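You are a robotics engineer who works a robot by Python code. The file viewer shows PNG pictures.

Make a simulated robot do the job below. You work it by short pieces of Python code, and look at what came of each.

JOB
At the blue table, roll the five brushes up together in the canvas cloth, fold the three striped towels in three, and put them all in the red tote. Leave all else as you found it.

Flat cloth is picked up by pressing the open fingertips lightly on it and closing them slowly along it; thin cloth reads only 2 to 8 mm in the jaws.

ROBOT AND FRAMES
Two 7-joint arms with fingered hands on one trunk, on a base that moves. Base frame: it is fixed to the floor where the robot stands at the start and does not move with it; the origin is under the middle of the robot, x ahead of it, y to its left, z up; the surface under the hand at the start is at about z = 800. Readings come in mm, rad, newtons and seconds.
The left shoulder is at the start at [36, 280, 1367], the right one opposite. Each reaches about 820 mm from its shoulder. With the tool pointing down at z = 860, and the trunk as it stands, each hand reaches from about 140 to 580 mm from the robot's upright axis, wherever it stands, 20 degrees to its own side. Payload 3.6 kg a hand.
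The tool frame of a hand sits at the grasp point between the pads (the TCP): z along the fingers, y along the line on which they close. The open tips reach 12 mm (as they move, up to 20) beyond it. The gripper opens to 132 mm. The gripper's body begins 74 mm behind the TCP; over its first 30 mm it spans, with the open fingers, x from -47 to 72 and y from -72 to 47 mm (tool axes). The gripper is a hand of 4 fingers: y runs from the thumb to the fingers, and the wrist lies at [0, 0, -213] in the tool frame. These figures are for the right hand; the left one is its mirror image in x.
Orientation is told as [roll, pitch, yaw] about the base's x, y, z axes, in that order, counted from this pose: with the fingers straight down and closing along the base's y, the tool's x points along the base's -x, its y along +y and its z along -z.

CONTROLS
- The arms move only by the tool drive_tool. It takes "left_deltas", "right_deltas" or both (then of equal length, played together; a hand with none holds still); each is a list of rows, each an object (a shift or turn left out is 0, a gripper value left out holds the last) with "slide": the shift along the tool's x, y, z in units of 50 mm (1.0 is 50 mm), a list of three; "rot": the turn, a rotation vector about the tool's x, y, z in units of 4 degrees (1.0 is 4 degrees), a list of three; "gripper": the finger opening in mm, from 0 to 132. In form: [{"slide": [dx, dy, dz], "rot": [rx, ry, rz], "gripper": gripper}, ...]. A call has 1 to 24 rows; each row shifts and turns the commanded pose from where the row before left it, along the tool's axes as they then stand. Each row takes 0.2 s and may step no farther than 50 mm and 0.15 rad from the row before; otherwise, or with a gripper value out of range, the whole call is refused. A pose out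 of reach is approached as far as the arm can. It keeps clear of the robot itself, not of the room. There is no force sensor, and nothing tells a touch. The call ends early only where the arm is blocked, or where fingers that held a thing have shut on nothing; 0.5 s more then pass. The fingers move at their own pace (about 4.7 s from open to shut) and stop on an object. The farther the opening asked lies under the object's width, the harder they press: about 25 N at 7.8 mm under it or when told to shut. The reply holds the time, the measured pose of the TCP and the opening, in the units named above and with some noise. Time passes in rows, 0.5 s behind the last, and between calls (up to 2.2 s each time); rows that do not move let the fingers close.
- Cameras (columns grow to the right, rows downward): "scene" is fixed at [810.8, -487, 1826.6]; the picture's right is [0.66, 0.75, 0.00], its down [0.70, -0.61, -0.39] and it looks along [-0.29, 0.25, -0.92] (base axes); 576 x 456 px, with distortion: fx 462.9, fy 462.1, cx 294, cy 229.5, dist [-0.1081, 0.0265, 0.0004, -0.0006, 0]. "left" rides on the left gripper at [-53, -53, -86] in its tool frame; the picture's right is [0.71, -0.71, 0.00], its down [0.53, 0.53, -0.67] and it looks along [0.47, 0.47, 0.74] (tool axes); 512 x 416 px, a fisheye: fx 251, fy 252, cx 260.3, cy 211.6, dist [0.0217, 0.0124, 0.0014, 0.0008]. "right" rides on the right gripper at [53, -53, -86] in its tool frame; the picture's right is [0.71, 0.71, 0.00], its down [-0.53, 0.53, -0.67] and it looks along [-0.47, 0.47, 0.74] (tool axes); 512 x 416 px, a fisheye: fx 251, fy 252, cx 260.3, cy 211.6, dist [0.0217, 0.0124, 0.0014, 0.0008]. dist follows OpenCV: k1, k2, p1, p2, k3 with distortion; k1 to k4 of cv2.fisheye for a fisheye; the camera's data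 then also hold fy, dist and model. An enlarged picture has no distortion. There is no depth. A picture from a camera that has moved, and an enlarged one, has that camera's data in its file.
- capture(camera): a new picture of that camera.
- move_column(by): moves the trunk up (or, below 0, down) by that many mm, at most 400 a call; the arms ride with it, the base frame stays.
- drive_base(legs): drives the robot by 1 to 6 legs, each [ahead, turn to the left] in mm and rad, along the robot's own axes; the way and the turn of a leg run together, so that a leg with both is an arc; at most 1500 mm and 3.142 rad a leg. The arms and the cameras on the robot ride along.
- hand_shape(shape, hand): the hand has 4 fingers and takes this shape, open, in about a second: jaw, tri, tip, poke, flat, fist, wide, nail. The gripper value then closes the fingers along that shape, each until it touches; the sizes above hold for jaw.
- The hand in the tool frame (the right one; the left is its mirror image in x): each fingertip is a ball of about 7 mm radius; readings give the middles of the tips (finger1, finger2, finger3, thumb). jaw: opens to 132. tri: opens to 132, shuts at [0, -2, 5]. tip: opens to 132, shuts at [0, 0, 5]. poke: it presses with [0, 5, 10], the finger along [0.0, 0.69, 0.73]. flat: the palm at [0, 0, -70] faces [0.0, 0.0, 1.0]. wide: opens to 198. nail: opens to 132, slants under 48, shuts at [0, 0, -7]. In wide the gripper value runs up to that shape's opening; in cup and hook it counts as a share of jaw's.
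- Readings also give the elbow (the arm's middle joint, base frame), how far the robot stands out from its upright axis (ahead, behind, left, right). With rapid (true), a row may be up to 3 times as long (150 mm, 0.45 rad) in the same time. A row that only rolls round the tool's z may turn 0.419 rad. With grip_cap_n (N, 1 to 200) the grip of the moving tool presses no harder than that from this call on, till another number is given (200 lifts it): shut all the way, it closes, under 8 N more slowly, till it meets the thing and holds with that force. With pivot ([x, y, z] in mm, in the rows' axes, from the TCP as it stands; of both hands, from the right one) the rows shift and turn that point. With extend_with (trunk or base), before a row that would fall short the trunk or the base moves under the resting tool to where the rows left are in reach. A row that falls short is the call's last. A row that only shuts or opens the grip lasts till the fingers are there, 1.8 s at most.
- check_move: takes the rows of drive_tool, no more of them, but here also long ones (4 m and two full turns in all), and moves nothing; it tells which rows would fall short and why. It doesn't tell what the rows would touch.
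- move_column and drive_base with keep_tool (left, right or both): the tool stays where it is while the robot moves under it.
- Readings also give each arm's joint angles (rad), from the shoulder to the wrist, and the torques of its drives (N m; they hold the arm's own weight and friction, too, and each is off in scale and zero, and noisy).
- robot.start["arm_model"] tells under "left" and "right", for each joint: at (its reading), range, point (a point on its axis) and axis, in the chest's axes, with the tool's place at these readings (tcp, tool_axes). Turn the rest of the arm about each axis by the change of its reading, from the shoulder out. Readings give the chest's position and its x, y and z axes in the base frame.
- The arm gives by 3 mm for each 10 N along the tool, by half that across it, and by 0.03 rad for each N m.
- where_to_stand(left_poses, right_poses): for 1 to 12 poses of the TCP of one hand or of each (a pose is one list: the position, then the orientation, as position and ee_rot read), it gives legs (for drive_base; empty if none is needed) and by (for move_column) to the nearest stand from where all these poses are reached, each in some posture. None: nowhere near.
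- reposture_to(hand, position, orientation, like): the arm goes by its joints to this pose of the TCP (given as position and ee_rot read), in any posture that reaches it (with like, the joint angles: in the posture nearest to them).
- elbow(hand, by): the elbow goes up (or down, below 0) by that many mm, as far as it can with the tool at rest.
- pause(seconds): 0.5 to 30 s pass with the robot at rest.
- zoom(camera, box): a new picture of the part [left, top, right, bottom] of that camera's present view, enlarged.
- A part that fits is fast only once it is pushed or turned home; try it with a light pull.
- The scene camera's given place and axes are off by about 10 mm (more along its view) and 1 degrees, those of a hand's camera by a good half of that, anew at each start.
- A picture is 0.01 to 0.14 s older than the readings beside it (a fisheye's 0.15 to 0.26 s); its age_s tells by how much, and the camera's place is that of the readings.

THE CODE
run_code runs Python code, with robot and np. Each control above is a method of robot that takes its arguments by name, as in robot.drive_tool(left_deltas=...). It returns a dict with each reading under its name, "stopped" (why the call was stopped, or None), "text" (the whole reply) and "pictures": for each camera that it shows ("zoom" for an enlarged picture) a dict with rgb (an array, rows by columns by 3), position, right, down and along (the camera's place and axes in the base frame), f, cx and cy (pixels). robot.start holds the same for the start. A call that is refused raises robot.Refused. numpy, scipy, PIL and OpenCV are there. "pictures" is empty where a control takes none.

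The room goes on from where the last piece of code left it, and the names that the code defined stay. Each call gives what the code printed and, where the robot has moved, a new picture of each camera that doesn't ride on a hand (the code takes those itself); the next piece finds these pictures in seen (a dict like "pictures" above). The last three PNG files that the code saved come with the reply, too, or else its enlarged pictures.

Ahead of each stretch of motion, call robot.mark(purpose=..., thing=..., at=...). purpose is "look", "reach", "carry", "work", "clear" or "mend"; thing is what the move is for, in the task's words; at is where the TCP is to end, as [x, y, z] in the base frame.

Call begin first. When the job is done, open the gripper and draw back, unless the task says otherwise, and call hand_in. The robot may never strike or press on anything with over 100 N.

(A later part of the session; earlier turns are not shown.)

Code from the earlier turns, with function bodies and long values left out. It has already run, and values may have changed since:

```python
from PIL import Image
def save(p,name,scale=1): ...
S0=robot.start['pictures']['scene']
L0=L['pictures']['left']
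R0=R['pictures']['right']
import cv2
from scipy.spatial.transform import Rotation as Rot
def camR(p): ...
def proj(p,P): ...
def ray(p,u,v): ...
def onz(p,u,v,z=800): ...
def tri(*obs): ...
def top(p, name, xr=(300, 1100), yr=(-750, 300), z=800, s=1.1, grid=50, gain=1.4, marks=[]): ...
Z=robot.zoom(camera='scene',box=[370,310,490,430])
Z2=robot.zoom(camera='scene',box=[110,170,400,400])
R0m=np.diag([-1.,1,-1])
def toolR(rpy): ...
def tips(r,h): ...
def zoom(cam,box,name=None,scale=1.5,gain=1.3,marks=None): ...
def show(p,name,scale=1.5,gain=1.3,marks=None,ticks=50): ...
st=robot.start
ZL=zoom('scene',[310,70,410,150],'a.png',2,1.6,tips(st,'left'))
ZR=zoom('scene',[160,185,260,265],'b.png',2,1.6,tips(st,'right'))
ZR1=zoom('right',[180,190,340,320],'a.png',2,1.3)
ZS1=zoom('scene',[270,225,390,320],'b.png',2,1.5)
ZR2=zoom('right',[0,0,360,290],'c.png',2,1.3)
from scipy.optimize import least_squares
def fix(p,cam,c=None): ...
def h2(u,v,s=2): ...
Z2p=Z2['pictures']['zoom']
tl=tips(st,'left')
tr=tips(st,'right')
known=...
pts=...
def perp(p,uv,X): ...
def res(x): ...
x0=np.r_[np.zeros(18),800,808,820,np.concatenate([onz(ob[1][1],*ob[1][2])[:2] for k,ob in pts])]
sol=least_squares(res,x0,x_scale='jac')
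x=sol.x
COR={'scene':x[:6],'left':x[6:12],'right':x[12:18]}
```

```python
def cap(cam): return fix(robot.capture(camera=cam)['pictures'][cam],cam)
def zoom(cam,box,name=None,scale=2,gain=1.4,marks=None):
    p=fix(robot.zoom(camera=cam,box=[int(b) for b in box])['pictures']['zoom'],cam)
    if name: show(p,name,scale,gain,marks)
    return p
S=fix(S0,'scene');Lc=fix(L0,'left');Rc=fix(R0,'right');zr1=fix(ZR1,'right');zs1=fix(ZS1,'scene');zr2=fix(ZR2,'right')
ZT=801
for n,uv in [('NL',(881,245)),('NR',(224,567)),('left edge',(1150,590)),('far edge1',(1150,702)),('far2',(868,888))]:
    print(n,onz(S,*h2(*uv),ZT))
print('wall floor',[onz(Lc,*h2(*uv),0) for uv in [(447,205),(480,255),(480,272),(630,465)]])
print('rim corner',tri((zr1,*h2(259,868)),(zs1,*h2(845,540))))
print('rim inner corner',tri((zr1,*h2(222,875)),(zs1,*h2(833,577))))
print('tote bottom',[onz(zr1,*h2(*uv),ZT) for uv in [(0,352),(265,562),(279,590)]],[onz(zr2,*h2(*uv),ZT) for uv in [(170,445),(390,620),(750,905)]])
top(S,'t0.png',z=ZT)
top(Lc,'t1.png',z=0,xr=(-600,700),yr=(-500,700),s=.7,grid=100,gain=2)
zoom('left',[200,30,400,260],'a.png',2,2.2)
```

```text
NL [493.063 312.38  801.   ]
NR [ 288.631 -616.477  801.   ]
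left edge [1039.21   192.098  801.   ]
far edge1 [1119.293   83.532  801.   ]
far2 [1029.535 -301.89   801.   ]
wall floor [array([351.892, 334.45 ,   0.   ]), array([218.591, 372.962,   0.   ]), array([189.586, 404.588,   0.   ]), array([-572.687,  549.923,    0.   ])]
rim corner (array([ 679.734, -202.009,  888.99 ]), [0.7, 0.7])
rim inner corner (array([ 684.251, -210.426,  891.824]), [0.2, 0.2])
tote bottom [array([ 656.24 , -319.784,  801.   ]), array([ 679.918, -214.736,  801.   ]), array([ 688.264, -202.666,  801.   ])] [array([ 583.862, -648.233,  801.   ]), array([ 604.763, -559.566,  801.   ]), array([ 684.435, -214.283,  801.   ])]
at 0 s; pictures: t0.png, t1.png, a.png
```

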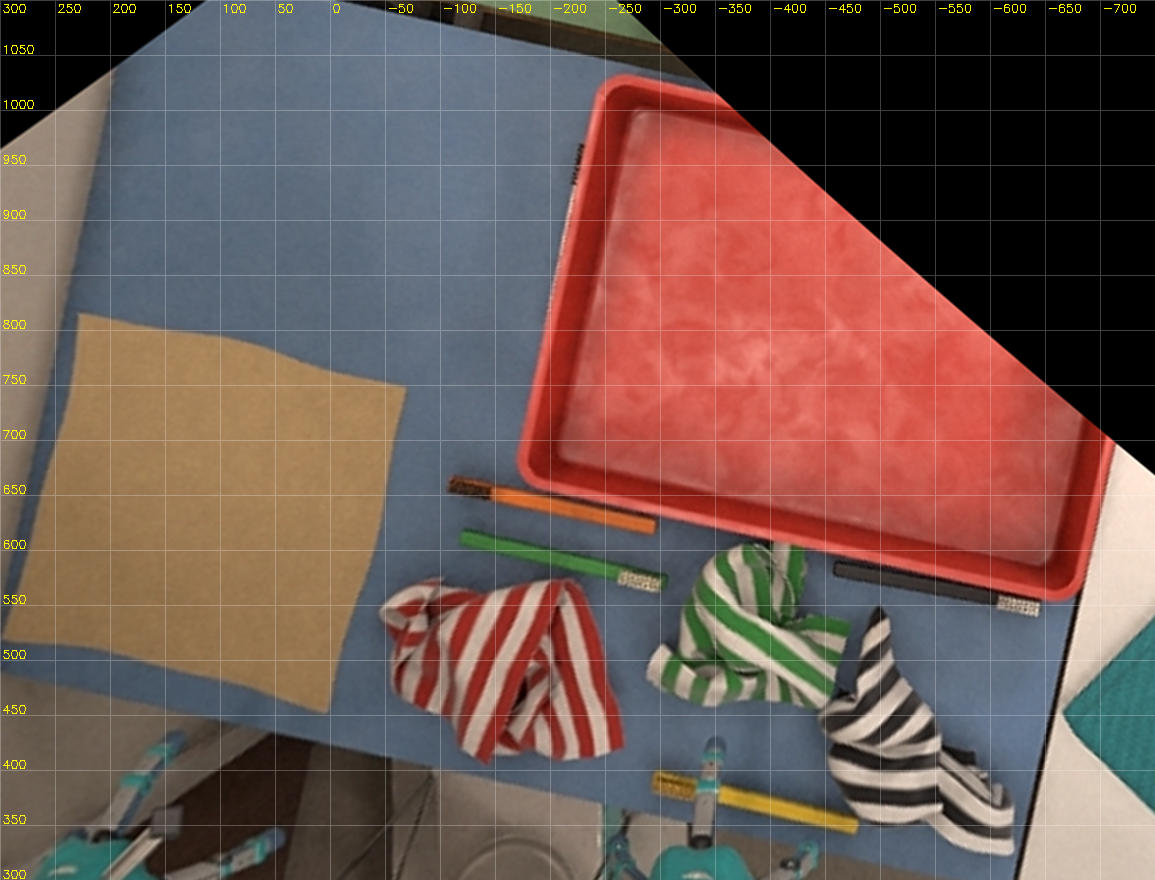

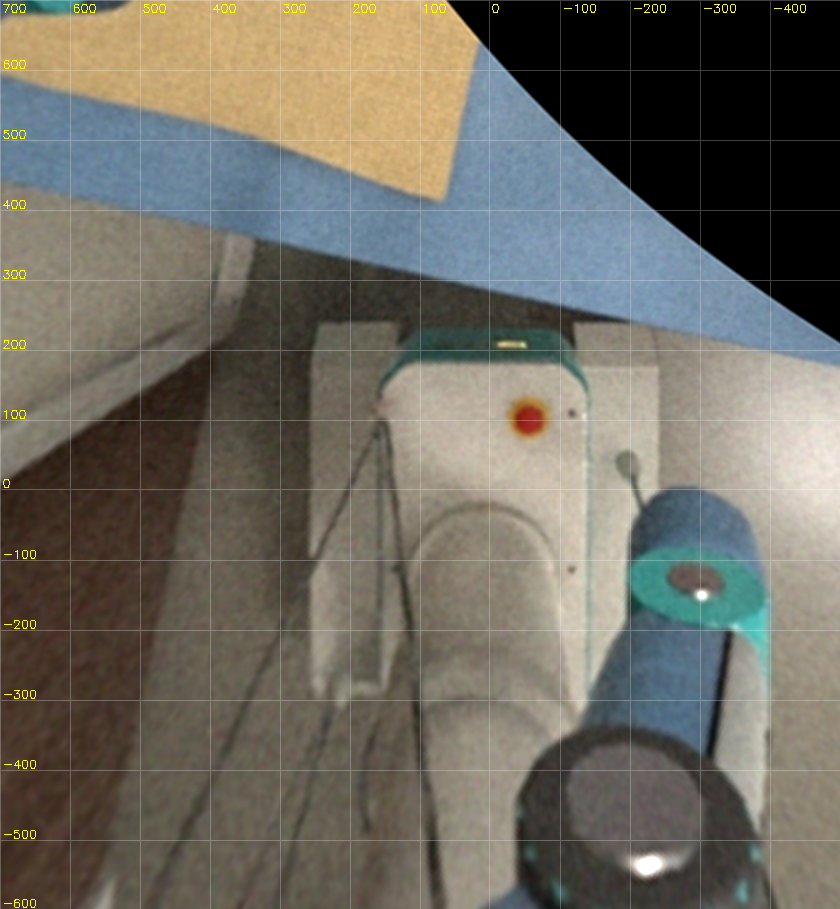

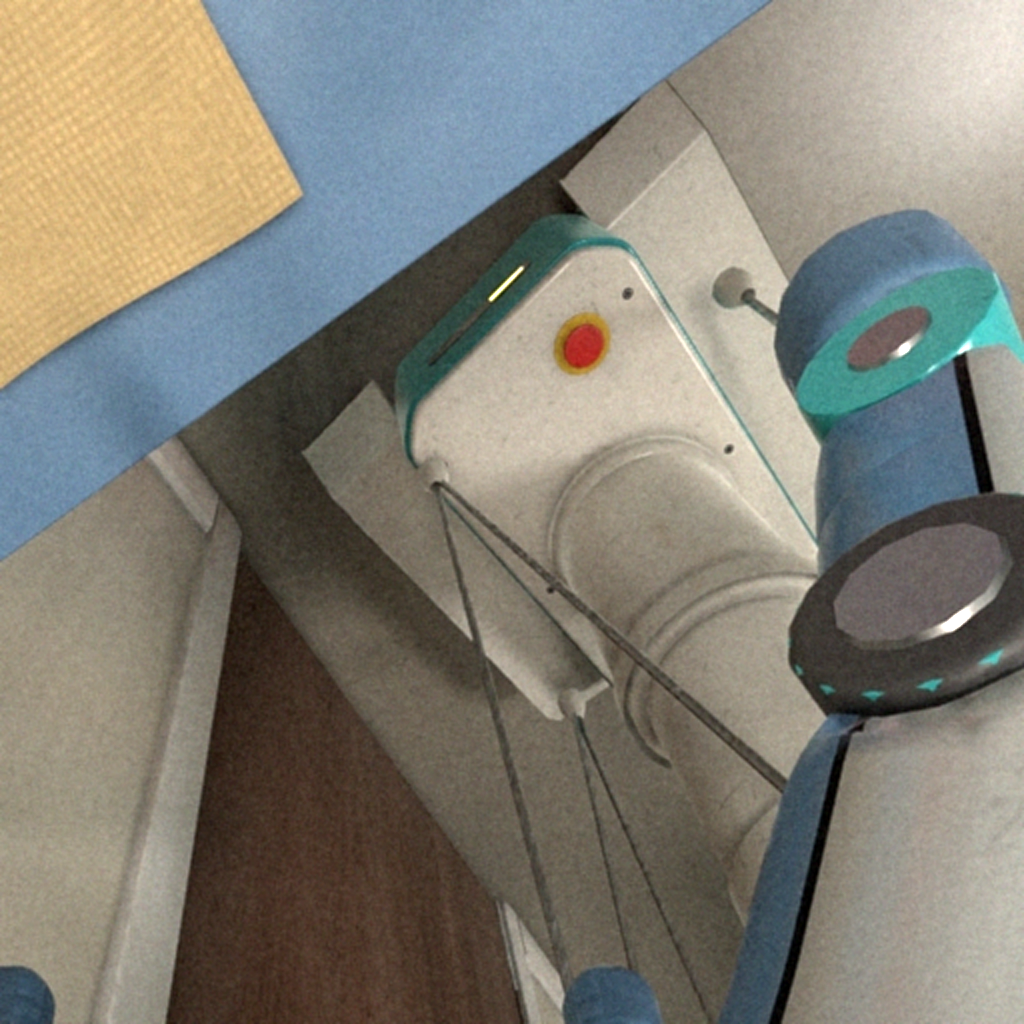

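```python
TH=np.radians(-12.4)
U=np.array([np.cos(TH),np.sin(TH),0]);V=np.array([-np.sin(TH),np.cos(TH),0]);Zv=np.array([0,0,1.])
def T(u,v,z): return U*u+V*v+Zv*z
def uv(P): P=np.asarray(P,float);return np.stack([P@U,P@V,P[...,2]],-1)
def rowsto(p0,R0_,p1,R1_):
    return {'slide':list(R0_.T@(np.array(p1)-p0)/50),'rot':list(Rot.from_matrix(R0_.T@R1_).as_rotvec()/np.radians(4))}
pl=np.array(st['left_position']);Rl=toolR(st['left_ee_rot']);pr=np.array(st['right_position']);Rr=toolR(st['right_ee_rot'])
c=robot.check_move(left_deltas=[rowsto(pl,Rl,T(560,150,810),Rl)]);print(c)
c=robot.check_move(right_deltas=[rowsto(pr,Rr,T(900,-12,900),Rr)]);print(c)
for P in [T(560,250,810),T(750,250,810),T(900,-12,810)]:
    print(robot.where_to_stand(left_poses=[list(P)+[0,0,0]]))
print(robot.where_to_stand(right_poses=[list(T(900,-12,810))+[0,0,0],list(T(450,-300,810))+[0,0,0],list(T(520,250,810))+[0,0,0]]))
print([m for m in dir(robot) if not m.startswith('_')])
```

```text
{'stopped': None, 'text': "left hand would fall short: row 1 (row 1: the arm would meet the robot's body; short by 99.0 mm and 0.0 rad; the last pose is in reach with the trunk moved by -250.0 mm; with extend_with the robot looks for a place from which the rows are in reach)\nleft fingertips at the last pose, as now bent (base frame): [[651.0, 26.0, 806.0], [578.0, 99.0, 807.0], [505.0, 26.0, 806.0], [578.0, -47.0, 806.0]]", 'left hand would fall short': "row 1 (row 1: the arm would meet the robot's body; short by 99.0 mm and 0.0 rad; the last pose is in reach with the trunk moved by -250.0 mm; with extend_with the robot looks for a place from which the rows are in reach)", 'left fingertips at the last pose, as now bent (base frame)': [[651.0, 26.0, 806.0], [578.0, 99.0, 807.0], [505.0, 26.0, 806.0], [578.0, -47.0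, 806.0]], 'pictures': {}}
{'stopped': None, 'text': 'right hand would fall short: row 1 (row 1: the arm is stretched; short by 293.0 mm and 0.0 rad; no clear posture reaches the last pose from here; it does with the base 300.0 mm ahead and 0.0 to the left and the trunk moved by -150.0; with extend_with the robot looks for a place from which the rows are in reach)\nright fingertips at the last pose, as now bent (base frame): [[804.0, -204.0, 896.0], [876.0, -133.0, 896.0], [948.0, -206.0, 897.0], [875.0, -278.0, 897.0]]', 'right hand would fall short': 'row 1 (row 1: the arm is stretched; short by 293.0 mm and 0.0 rad; no clear posture reaches the last pose from here; it does with the base 300.0 mm ahead and 0.0 to the left and the trunk moved by -150.0; with extend_with the robot looks for a place from which the rows are in reach)', 'right fingertips at the last pose, as now bent (base frame)': [[804.0, -204.0, 896.0], [876.0, -133.0, 896.0], [948.0, -206.0, 897.0], [875.0, -278.0, 897.0]], 'pictures': {}}
{'stopped': None, 'text': 'legs: [[150.0, 0.0]]\nby: -200.0', 'legs': [[150.0, 0.0]], 'by': -200.0, 'pictures': {}}
{'stopped': None, 'text': 'legs: [[0.0, -0.244], [309.2, 0.0], [0.0, 0.244]]\nby: -200.0', 'legs': [[0.0, -0.244], [309.2, 0.0], [0.0, 0.244]], 'by': -200.0, 'pictures': {}}
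{'stopped': None, 'text': 'legs: [[0.0, -0.464], [335.4, 0.0], [0.0, -0.059]]\nby: -300.0', 'legs': [[0.0, -0.464], [335.4, 0.0], [0.0, -0.059]], 'by': -300.0, 'pictures': {}}
{'stopped': None, 'text': 'legs: [[225.0, 0.0], [0.0, 1.047]]\nby: -100.0', 'legs': [[225.0, 0.0], [0.0, 1.047]], 'by': -100.0, 'pictures': {}}
['Refused', 'start']
at 0 s; pictures: scene
```

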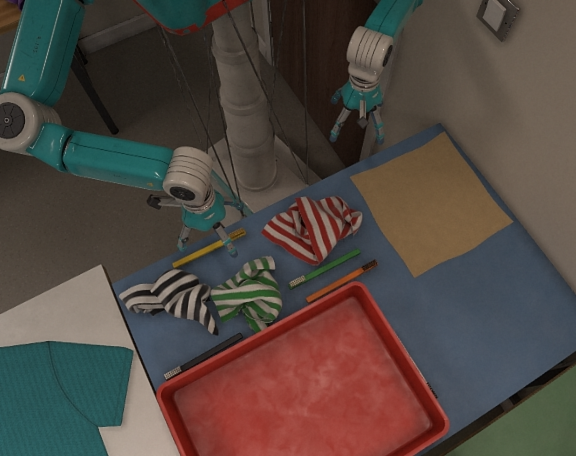

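```python
import time,datetime
AM=robot.start['arm_model']
def fk(h,q):
    m=AM[h];Rm=np.eye(3);t=np.zeros(3);pts=[];axs=[]
    for i in range(7):
        a=np.array(m['axis'][i]);a=a/np.linalg.norm(a);p=np.array(m['point'][i])
        pts.append(Rm@p+t);axs.append(Rm@a)
        d=q[i]-m['at'][i];K=np.array([[0,-a[2],a[1]],[a[2],0,-a[0]],[-a[1],a[0],0]])
        Ri=np.eye(3)+np.sin(d)*K+(1-np.cos(d))*K@K
        t=Rm@(p-Ri@p)+t;Rm=Rm@Ri
    return Rm@np.array(m['tcp'])+t,Rm@np.array(m['tool_axes']).T,np.array(pts),np.array(axs)
print(fk('left',[0,0,0,0,0,0,0])[2]);print(fk('right',[0,0,0,0,0,0,0])[2])
t=time.time()
for h in [200,300]:
  print('h',h)
  for x in [650,600,550,500,400,300,200]:
    s=''
    for y in range(300,-601,-100):
        w=robot.where_to_stand(right_poses=[[x,y,805+h,0,0,0]])
        s+=' #' if (w.get('legs')==[] and w.get('by')==0) else ' .'
    print(x,s)
    if time.time()-t>200: break
print(time.time()-t)
```

```text
[[  18.9    214.6      1.5  ]
 [  18.819  282.692    1.501]
 [  18.965  282.69   -92.037]
 [  48.398  282.701 -310.477]
 [  19.321  282.677 -402.607]
 [  19.452  282.688 -598.433]
 [  19.47   282.747 -653.433]]
[[  18.9   -214.5      1.5  ]
 [  18.874 -282.542    1.571]
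 [  18.958 -282.575  -92.06 ]
 [  48.392 -282.551 -310.444]
 [  19.288 -282.584 -402.586]
 [  19.438 -282.542 -598.413]
 [  19.502 -282.497 -653.413]]
h 200
650  . . . . . . . . . .
600  . . . . . . . . . .
550  . . . . . . . . . .
500  . . . . . . . . . .
400  . . . . # # # # # .
300  . . . # # # # # # #
200  . . # # # # . # # #
h 300
650  . . . . . . . . . .
600  . . . . . . . . . .
550  . . . . . . . . . .
500  . . . . . # # # . .
400  . . . . # # # # # .
300  . . # # # # # # # #
200  . . # # # . . . # #
18.597763061523438
at 0 s; pictures: scene
```

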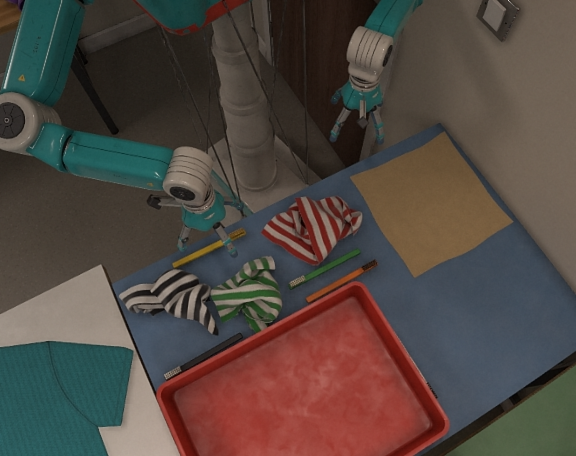

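```python
zr=zoom('scene',[255,180,370,272],'a.png',2,1.6)
zg=zoom('scene',[195,248,300,338],'b.png',2,1.6)
zb=zoom('scene',[112,255,227,345],'c.png',2,1.6)
for n,p in [('rim near',(zs1,h2(110,905))),('rim near',(zs1,h2(760,550))),('rim left',(zs1,h2(915,585))),('rim left',(zs1,h2(1115,905))),('rim near R',(S,h2(335,765))),('rim R',(S,h2(313,795))),('rim R',(S,h2(360,910))),('rim far',(S,h2(880,875))),('rim far',(S,h2(830,910)))]:
    print(n,uv(onz(p[0],*p[1],891)))
z1=fix(Z['pictures']['zoom'],'scene')
print('white bristle tops',[uv(onz(z1,*h2(*a,1.5),821.6)) for a in [(413,405),(465,485)]],'handle edge',[uv(onz(z1,*h2(*a,1.5),808)) for a in [(205,87),(407,399),(468,495)]])
```

```text
rim near [ 700.045 -234.688  891.   ]
rim near [699.964 -69.227 891.   ]
rim left [723.586 -43.102 891.   ]
rim left [805.28  -43.349 891.   ]
rim near R [ 702.583 -493.592  891.   ]
rim R [ 718.847 -524.768  891.   ]
rim R [ 837.432 -527.16   891.   ]
rim far [1050.544  -76.839  891.   ]
rim far [1052.536 -136.247  891.   ]
white bristle tops [array([958.919, -20.894, 821.6  ]), array([992.75 , -20.365, 821.6  ])] handle edge [array([814.821, -19.876, 808.   ]), array([956.876, -17.907, 808.   ]), array([997.733, -17.734, 808.   ])]
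at 0 s; pictures: a.png, b.png, c.png
```

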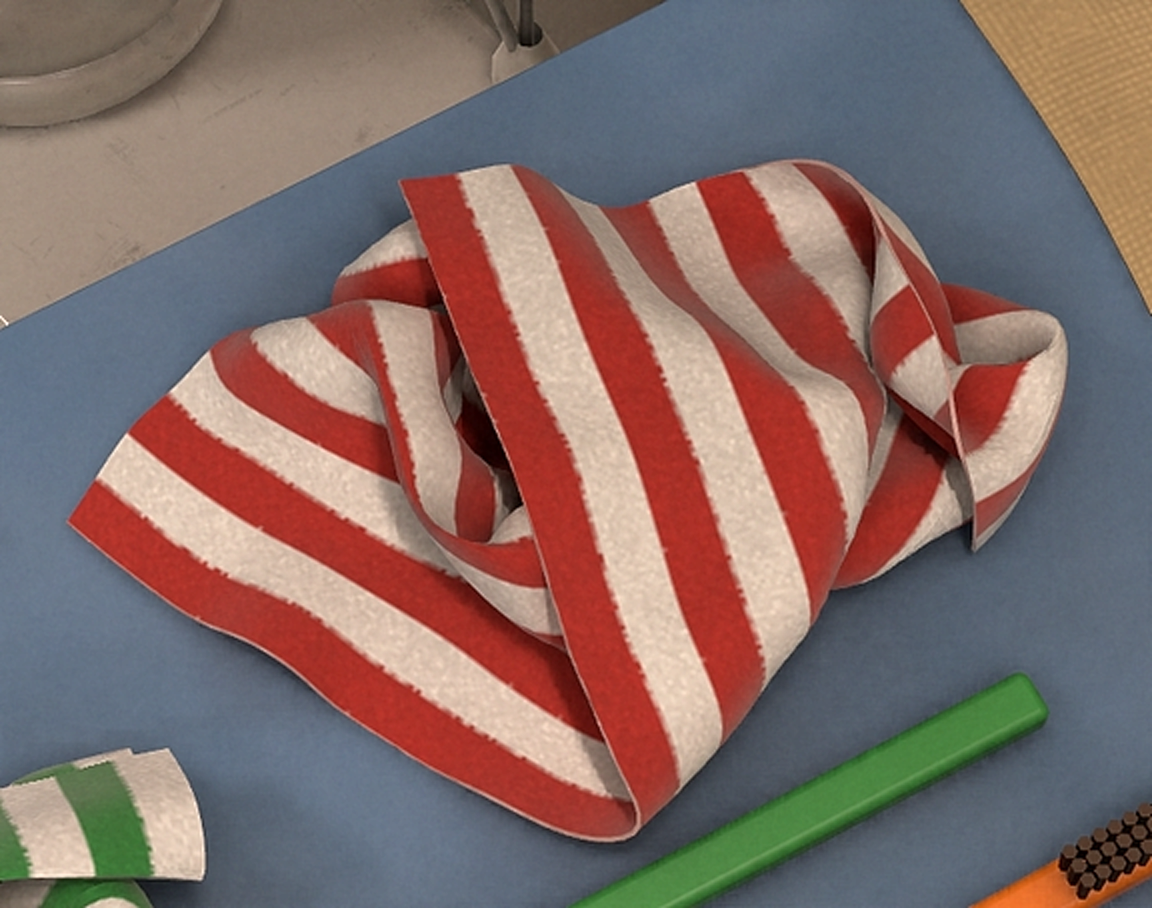

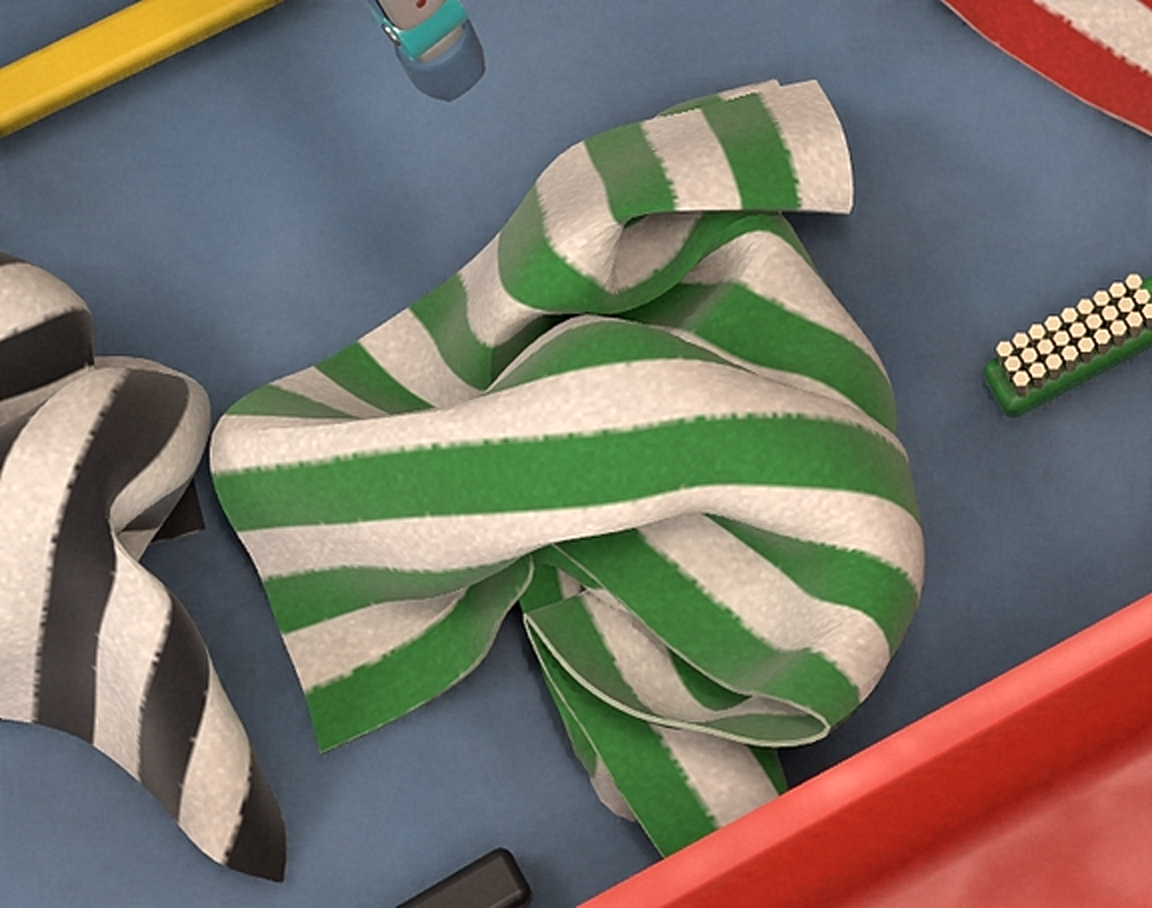

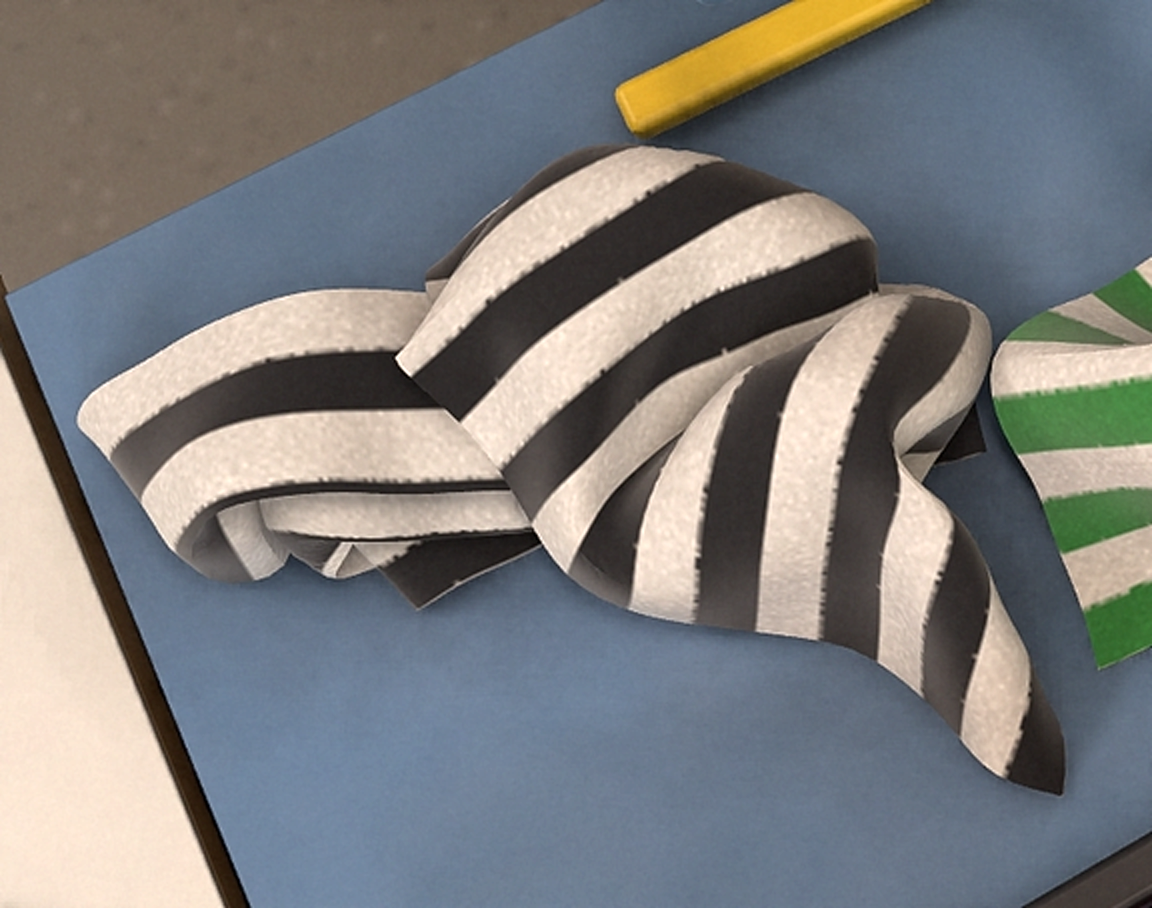

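```python
t=time.time()
import re
for h in [150,250]:
  print('h',h,' y=',list(range(150,-251,-50)))
  for x in [600,550,500,450,400,350,300,250]:
    s=''
    for y in range(150,-251,-50):
        w=robot.check_move(right_deltas=[rowsto(pr,Rr,[x,y,805+h],Rr)])
        tx=w['text']
        if 'fall short' not in tx: s+='    ok'
        else:
            m=re.search(r'short by ([\d.]+)',tx); s+=' %4s%s'%(m.group(1).split('.')[0],'B' if 'body' in tx else ('S' if 'stretched' in tx else 'J'))
    print(x,s)
print(time.time()-t,tx)
```

```text
h 150  y= [150, 100, 50, 0, -50, -100, -150, -200, -250]
600   172S  135S  102S   71S   46S   25S    8S    ok    ok
550   134B   93B   54B   19S    ok    ok    ok    ok    ok
500   180J  140J  101J   57J    9J    ok    ok    ok    ok
450   196J  145J   93J   43J    ok    ok    ok    ok    ok
400   196J  146J   95J   44J    ok    ok    ok    ok    ok
350   181J  126J   67J    ok    ok    ok    ok    ok    ok
300    49B    ok    ok    ok    ok    ok    ok    ok    ok
250    34B    ok    ok    ok    ok    ok    ok    ok    ok
h 250  y= [150, 100, 50, 0, -50, -100, -150, -200, -250]
600   147B  108B   73B   41S   13S    ok    ok    ok    ok
550   109B   65B   24B    ok    ok    ok    ok    ok    ok
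500   178J  116J    5J    ok    ok    ok    ok    ok    ok
450   196J  144J   91J   36J    ok    ok    ok    ok    ok
400   195J  145J   93J   39J    ok    ok    ok    ok    ok
350   180J  122J   56J    ok    ok    ok    ok    ok    ok
300    23B    ok    ok    ok    ok    ok    ok    ok    ok
250    23B    ok    ok    ok    ok    ok    ok    ok    ok
19.09078359603882 every row is in reach
right fingertips at the last pose, as now bent (base frame): [[177.0, -249.0, 1051.0], [250.0, -178.0, 1051.0], [321.0, -251.0, 1051.0], [248.0, -323.0, 1051.0]]
at 0 s; pictures: scene
```

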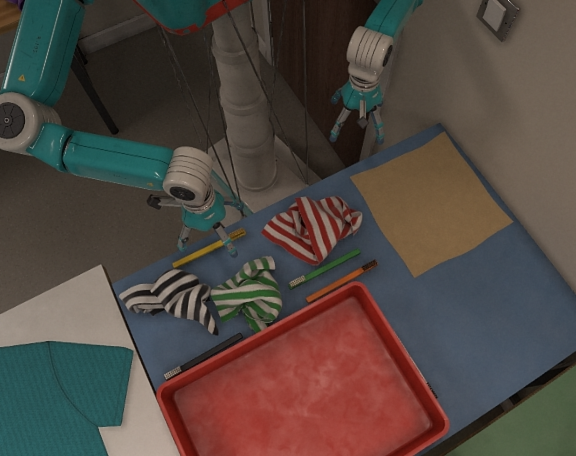

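```python
lib=r'''
import numpy as np
def rv(a): return Rot.from_rotvec(np.asarray(a,float)).as_matrix()
RT=rv([0,0,TH])
def ori(yaw,tu=0,tv=0):
    # yaw in the table frame (deg); tu: fingers point ahead (+u) by that angle; tv: fingers point to the left (+v)
    return RT@rv(np.radians([tv,-tu,0]))@rv([0,0,np.radians(yaw)])@R0m
ST={'r':robot.start}; CMD={}; LOG=[]
def sync(r,hs=('left','right')):
    for h in hs: CMD[h]=[np.array(r[h+'_position'],float),toolR(r[h+'_ee_rot'])]
def basepose(r=None):
    r=r or ST['r'];x,y,a=r['robot x, y, heading'];p=uv([x,y,0]);return p[0],p[1],np.degrees(a-TH)
def rep(r=None):
    r=r or ST['r']
    print('t',r['time'],'stopped',r['stopped'],'base',np.round(basepose(r),1),'chest',np.round(uv(r['chest position'])),'out',r['stands out'])
    for h in ('left','right'):
        p=np.array(r[h+'_position']);e=''
        if h in CMD: e='err %s %.3f'%(np.round(uv(p-CMD[h][0]),1),np.linalg.norm(Rot.from_matrix(toolR(r[h+'_ee_rot']).T@CMD[h][1]).as_rotvec()))
        print(' ',h,np.round(uv(p),1),e,'open',r[h+'_opening'],'elbow',np.round(uv(r[h+'_elbow'])),'q',np.round(r[h+'_joint angles'],2))
def keep(r): ST['r']=r;LOG.append({k:v for k,v in r.items() if k!='pictures'});return r
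def base(legs,**k):
    r=keep(robot.drive_base(legs=[[float(a),float(np.radians(b))] for a,b in legs],**k));sync(r);rep();return r
def column(by,**k):
    r=keep(robot.move_column(by=float(by),**k));sync(r);rep();return r
def mark(purpose,thing,at): robot.mark(purpose=purpose,thing=thing,at=[float(a) for a in T(*at)])
def ttop(p,name,ur=(380,1080),vr=(-560,430),z=801,s=1.1,grid=50,gain=1.5,marks=[]):
    q=dict(p);q['position']=RT.T@p['position']
    for k in ('right','down','along'): q[k]=RT.T@p[k]
    return top(q,name,ur,vr,z,s,grid,gain,marks)
'''
open('lib1.py','w').write(lib);exec(lib)
sync(st)
print('black leg foot',uv(onz(S,*h2(230,266),0)),'white table corner',uv(onz(S,*h2(202,530),801)))
robot.mark(purpose='reach',thing='yellow and black brushes',at=[float(a) for a in T(447,-297,805)])
r=base([[0,-28]])
Rc1=cap('right');show(Rc1,'a.png',2,1.6)
ttop(Rc1,'b.png',ur=(-100,1100),vr=(-800,600),z=0,s=.7,grid=100,gain=2.2)
```

```text
black leg foot [-661.864 -452.026    0.   ] white table corner [ 357.436 -547.988  801.   ]
t 2.4 stopped None base [  0.9  24.6 -15.8] chest [   2.   22. 1359.] out [500.0, 260.0, 360.0, 610.0]
  left [411.8 -58.8 985.9] err [0. 0. 0.] 0.000 open 131.9 elbow [ 356.  224. 1180.] q [ 0.89  0.23 -0.99  1.47 -2.27  1.71 -0.39]
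  right [ 298.  -450.9  987.8] err [0. 0. 0.] 0.000 open 131.9 elbow [  24. -535. 1237.] q [ 0.54  1.06 -0.74  1.77  1.14 -1.49 -0.89]
at 2 s; pictures: scene, a.png, b.png
```

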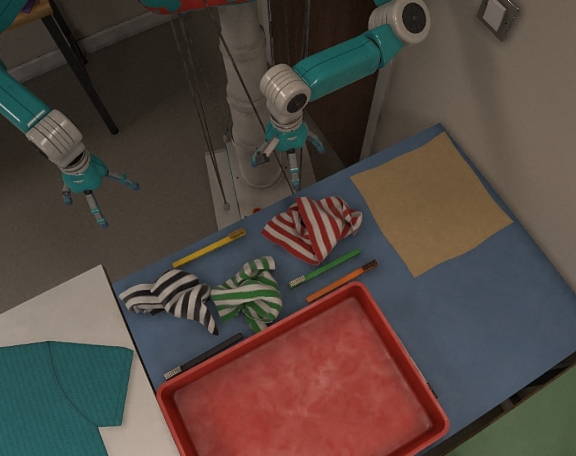

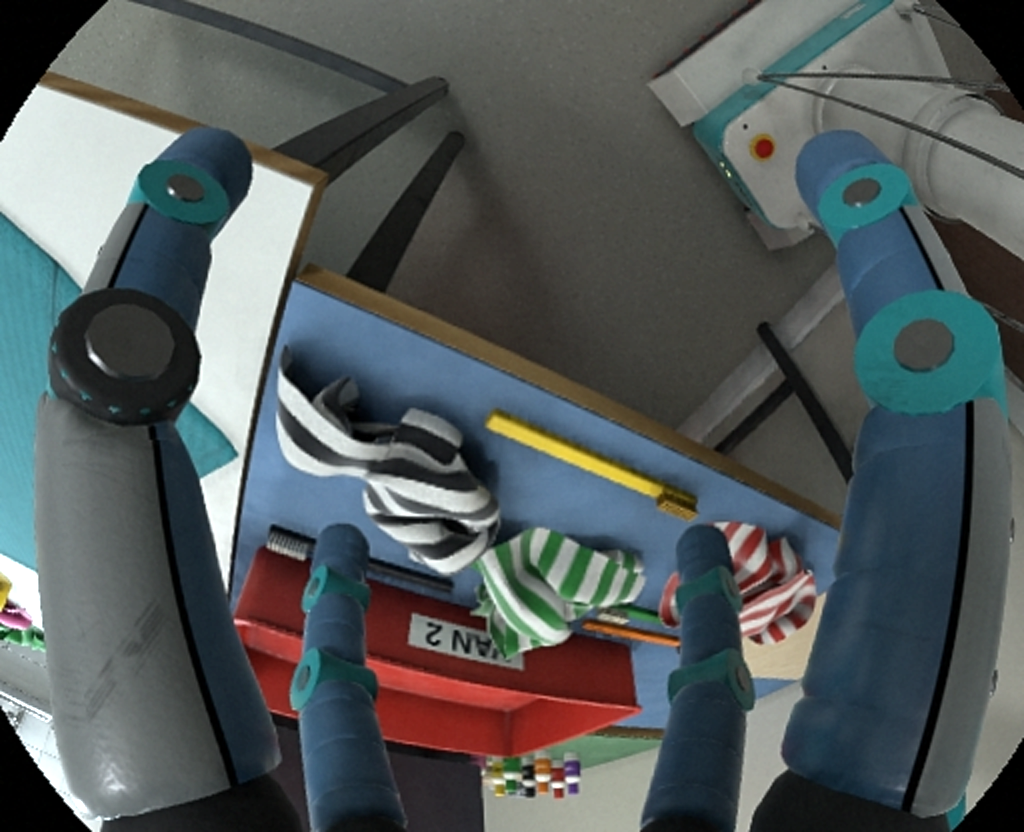

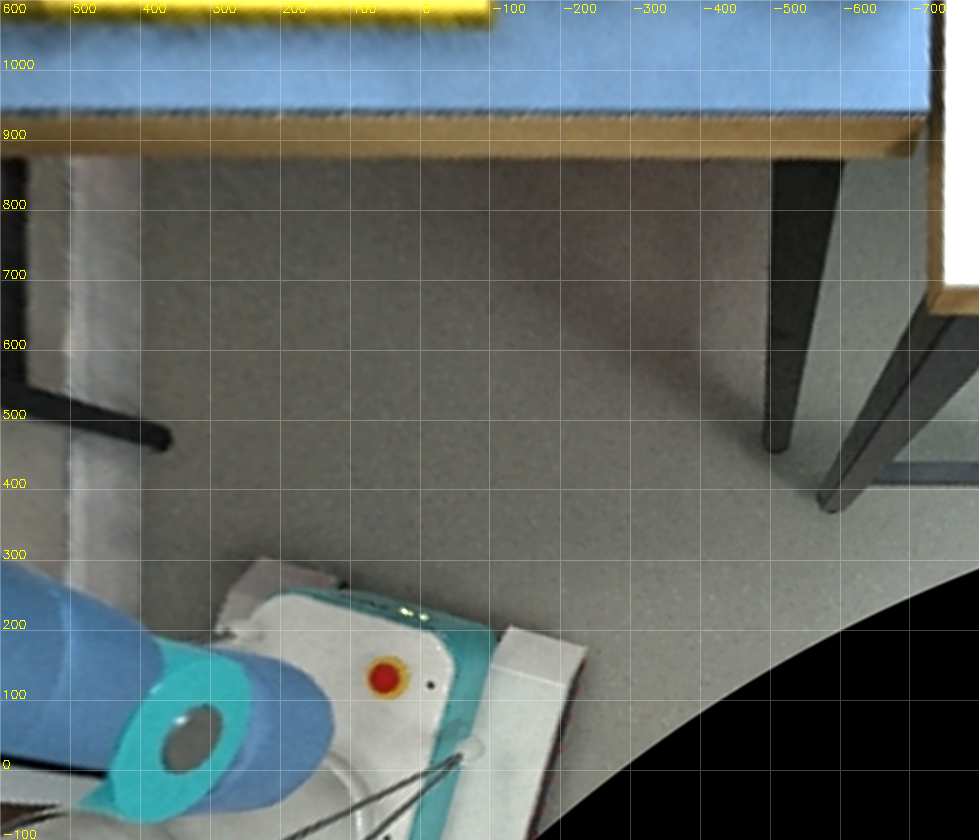

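```python
S1=fix(seen['scene'],'scene')
show(S,'a.png',2,2.2);show(S1,'b.png',2,2.2,marks=np.r_[tips(r,'left'),tips(r,'right')])
zoom('scene',[140,0,340,220],'c.png',2,2.2);
```

```text
at 2 s; pictures: a.png, b.png, c.png
```

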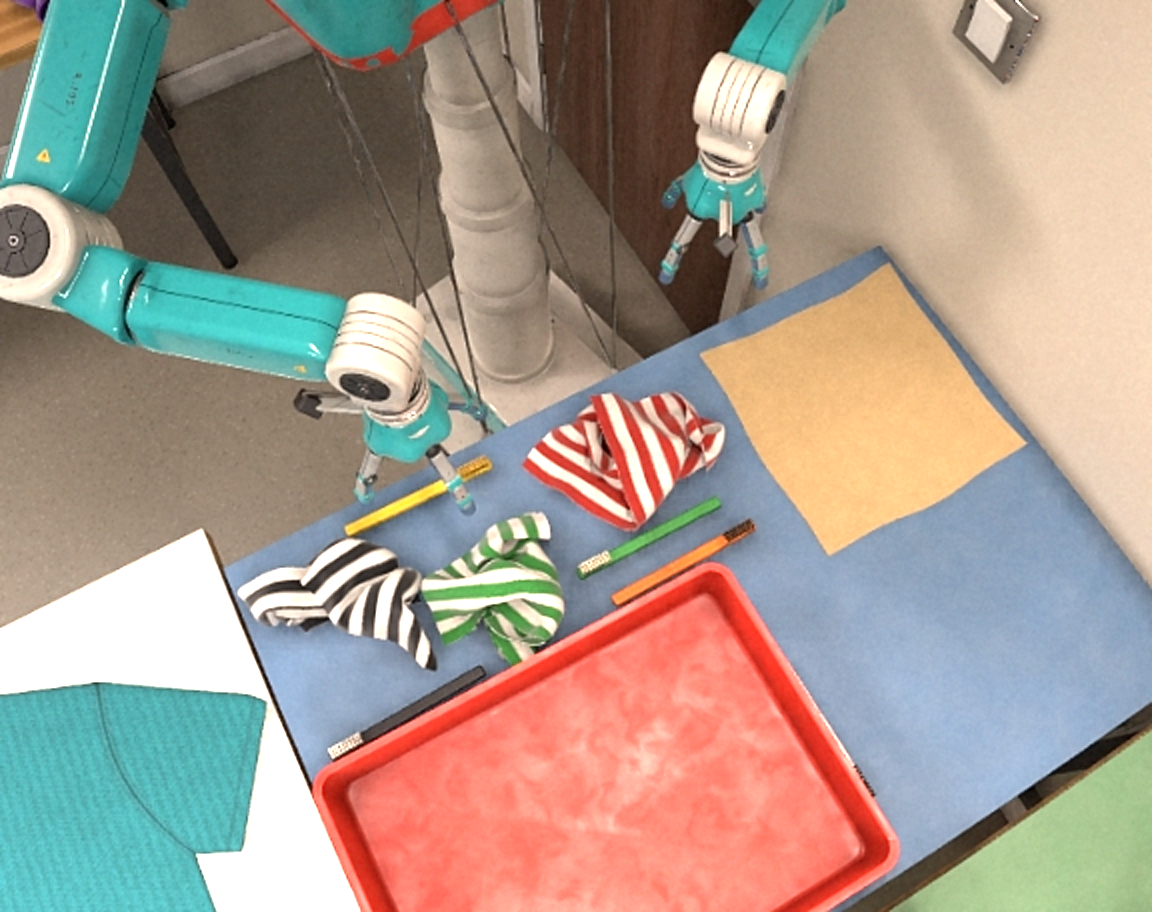

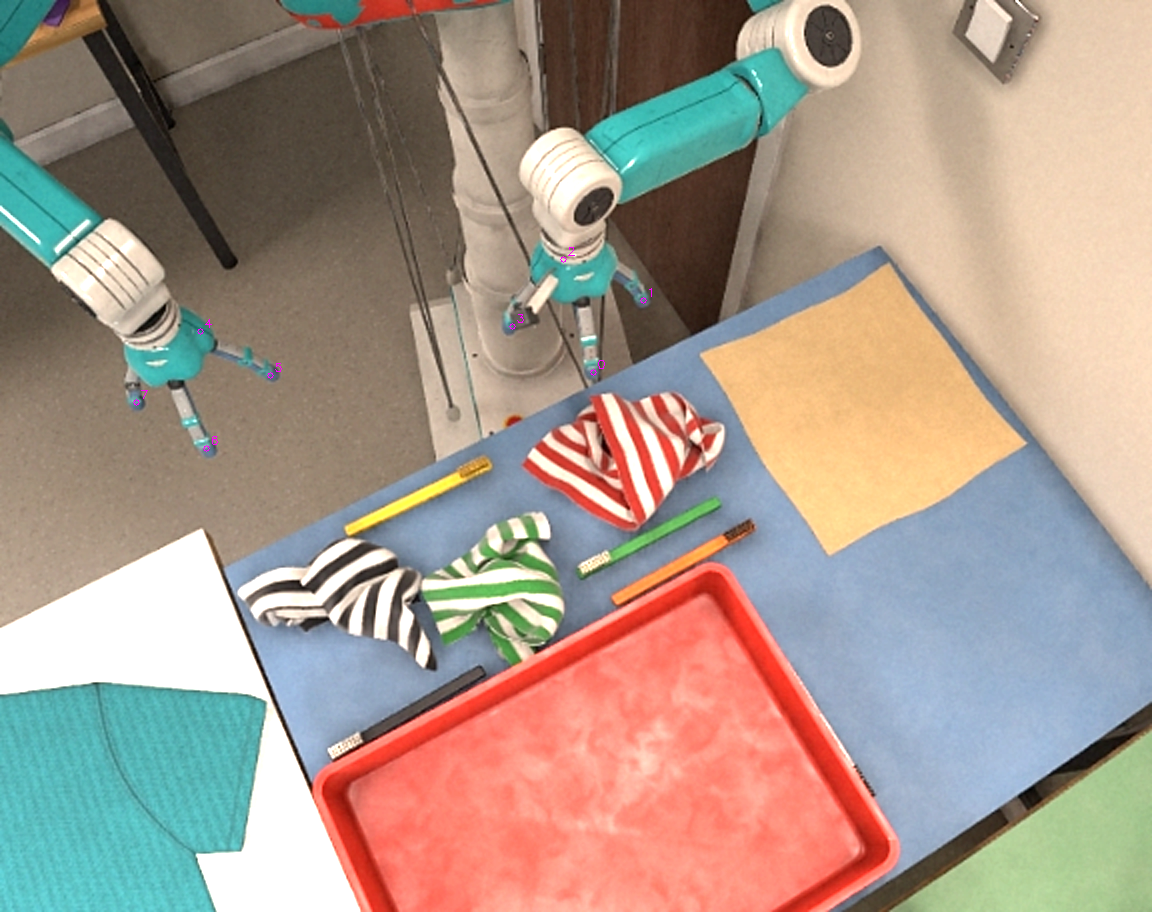

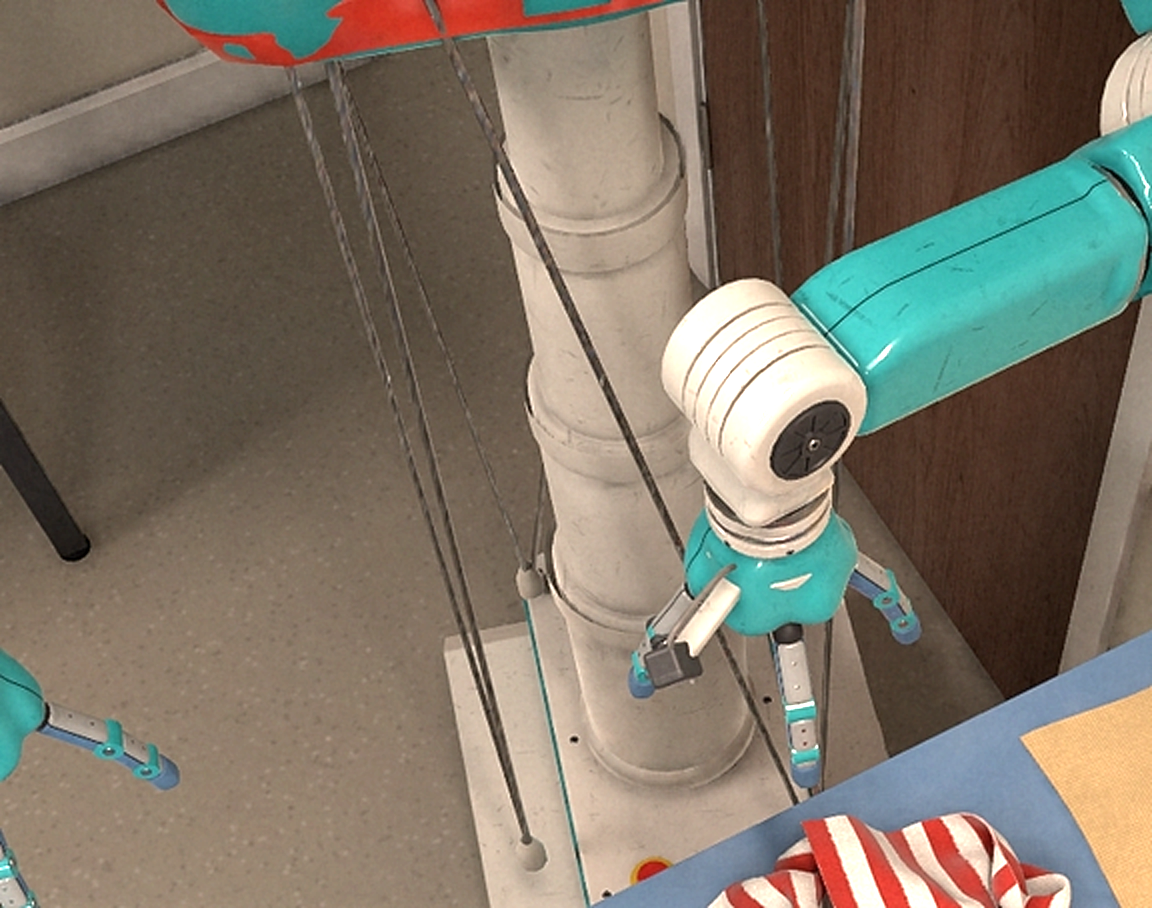

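```python
r=base([[243,0],[0,-18.3]])
S2=fix(seen['scene'],'scene') if False else cap('scene')
show(S2,'a.png',2,1.8,marks=np.r_[tips(r,'left'),tips(r,'right')])
show(cap('right'),'b.png',2,1.4);show(cap('left'),'c.png',2,1.8)
```

```text
t 5.4 stopped None base [240.2 -28.6 -33.7] chest [ 240.  -33. 1358.] out [500.0, 260.0, 360.0, 610.0]
  left [ 604.7 -237.1  985.2] err [0. 0. 0.] 0.000 open 131.9 elbow [ 638.   49. 1180.] q [ 0.89  0.23 -0.99  1.47 -2.27  1.71 -0.39]
  right [ 375.  -574.7  988. ] err [0. 0. 0.] 0.000 open 131.9 elbow [  87. -571. 1237.] q [ 0.54  1.06 -0.74  1.77  1.14 -1.49 -0.89]
at 5 s; pictures: scene, a.png, b.png, c.png
```

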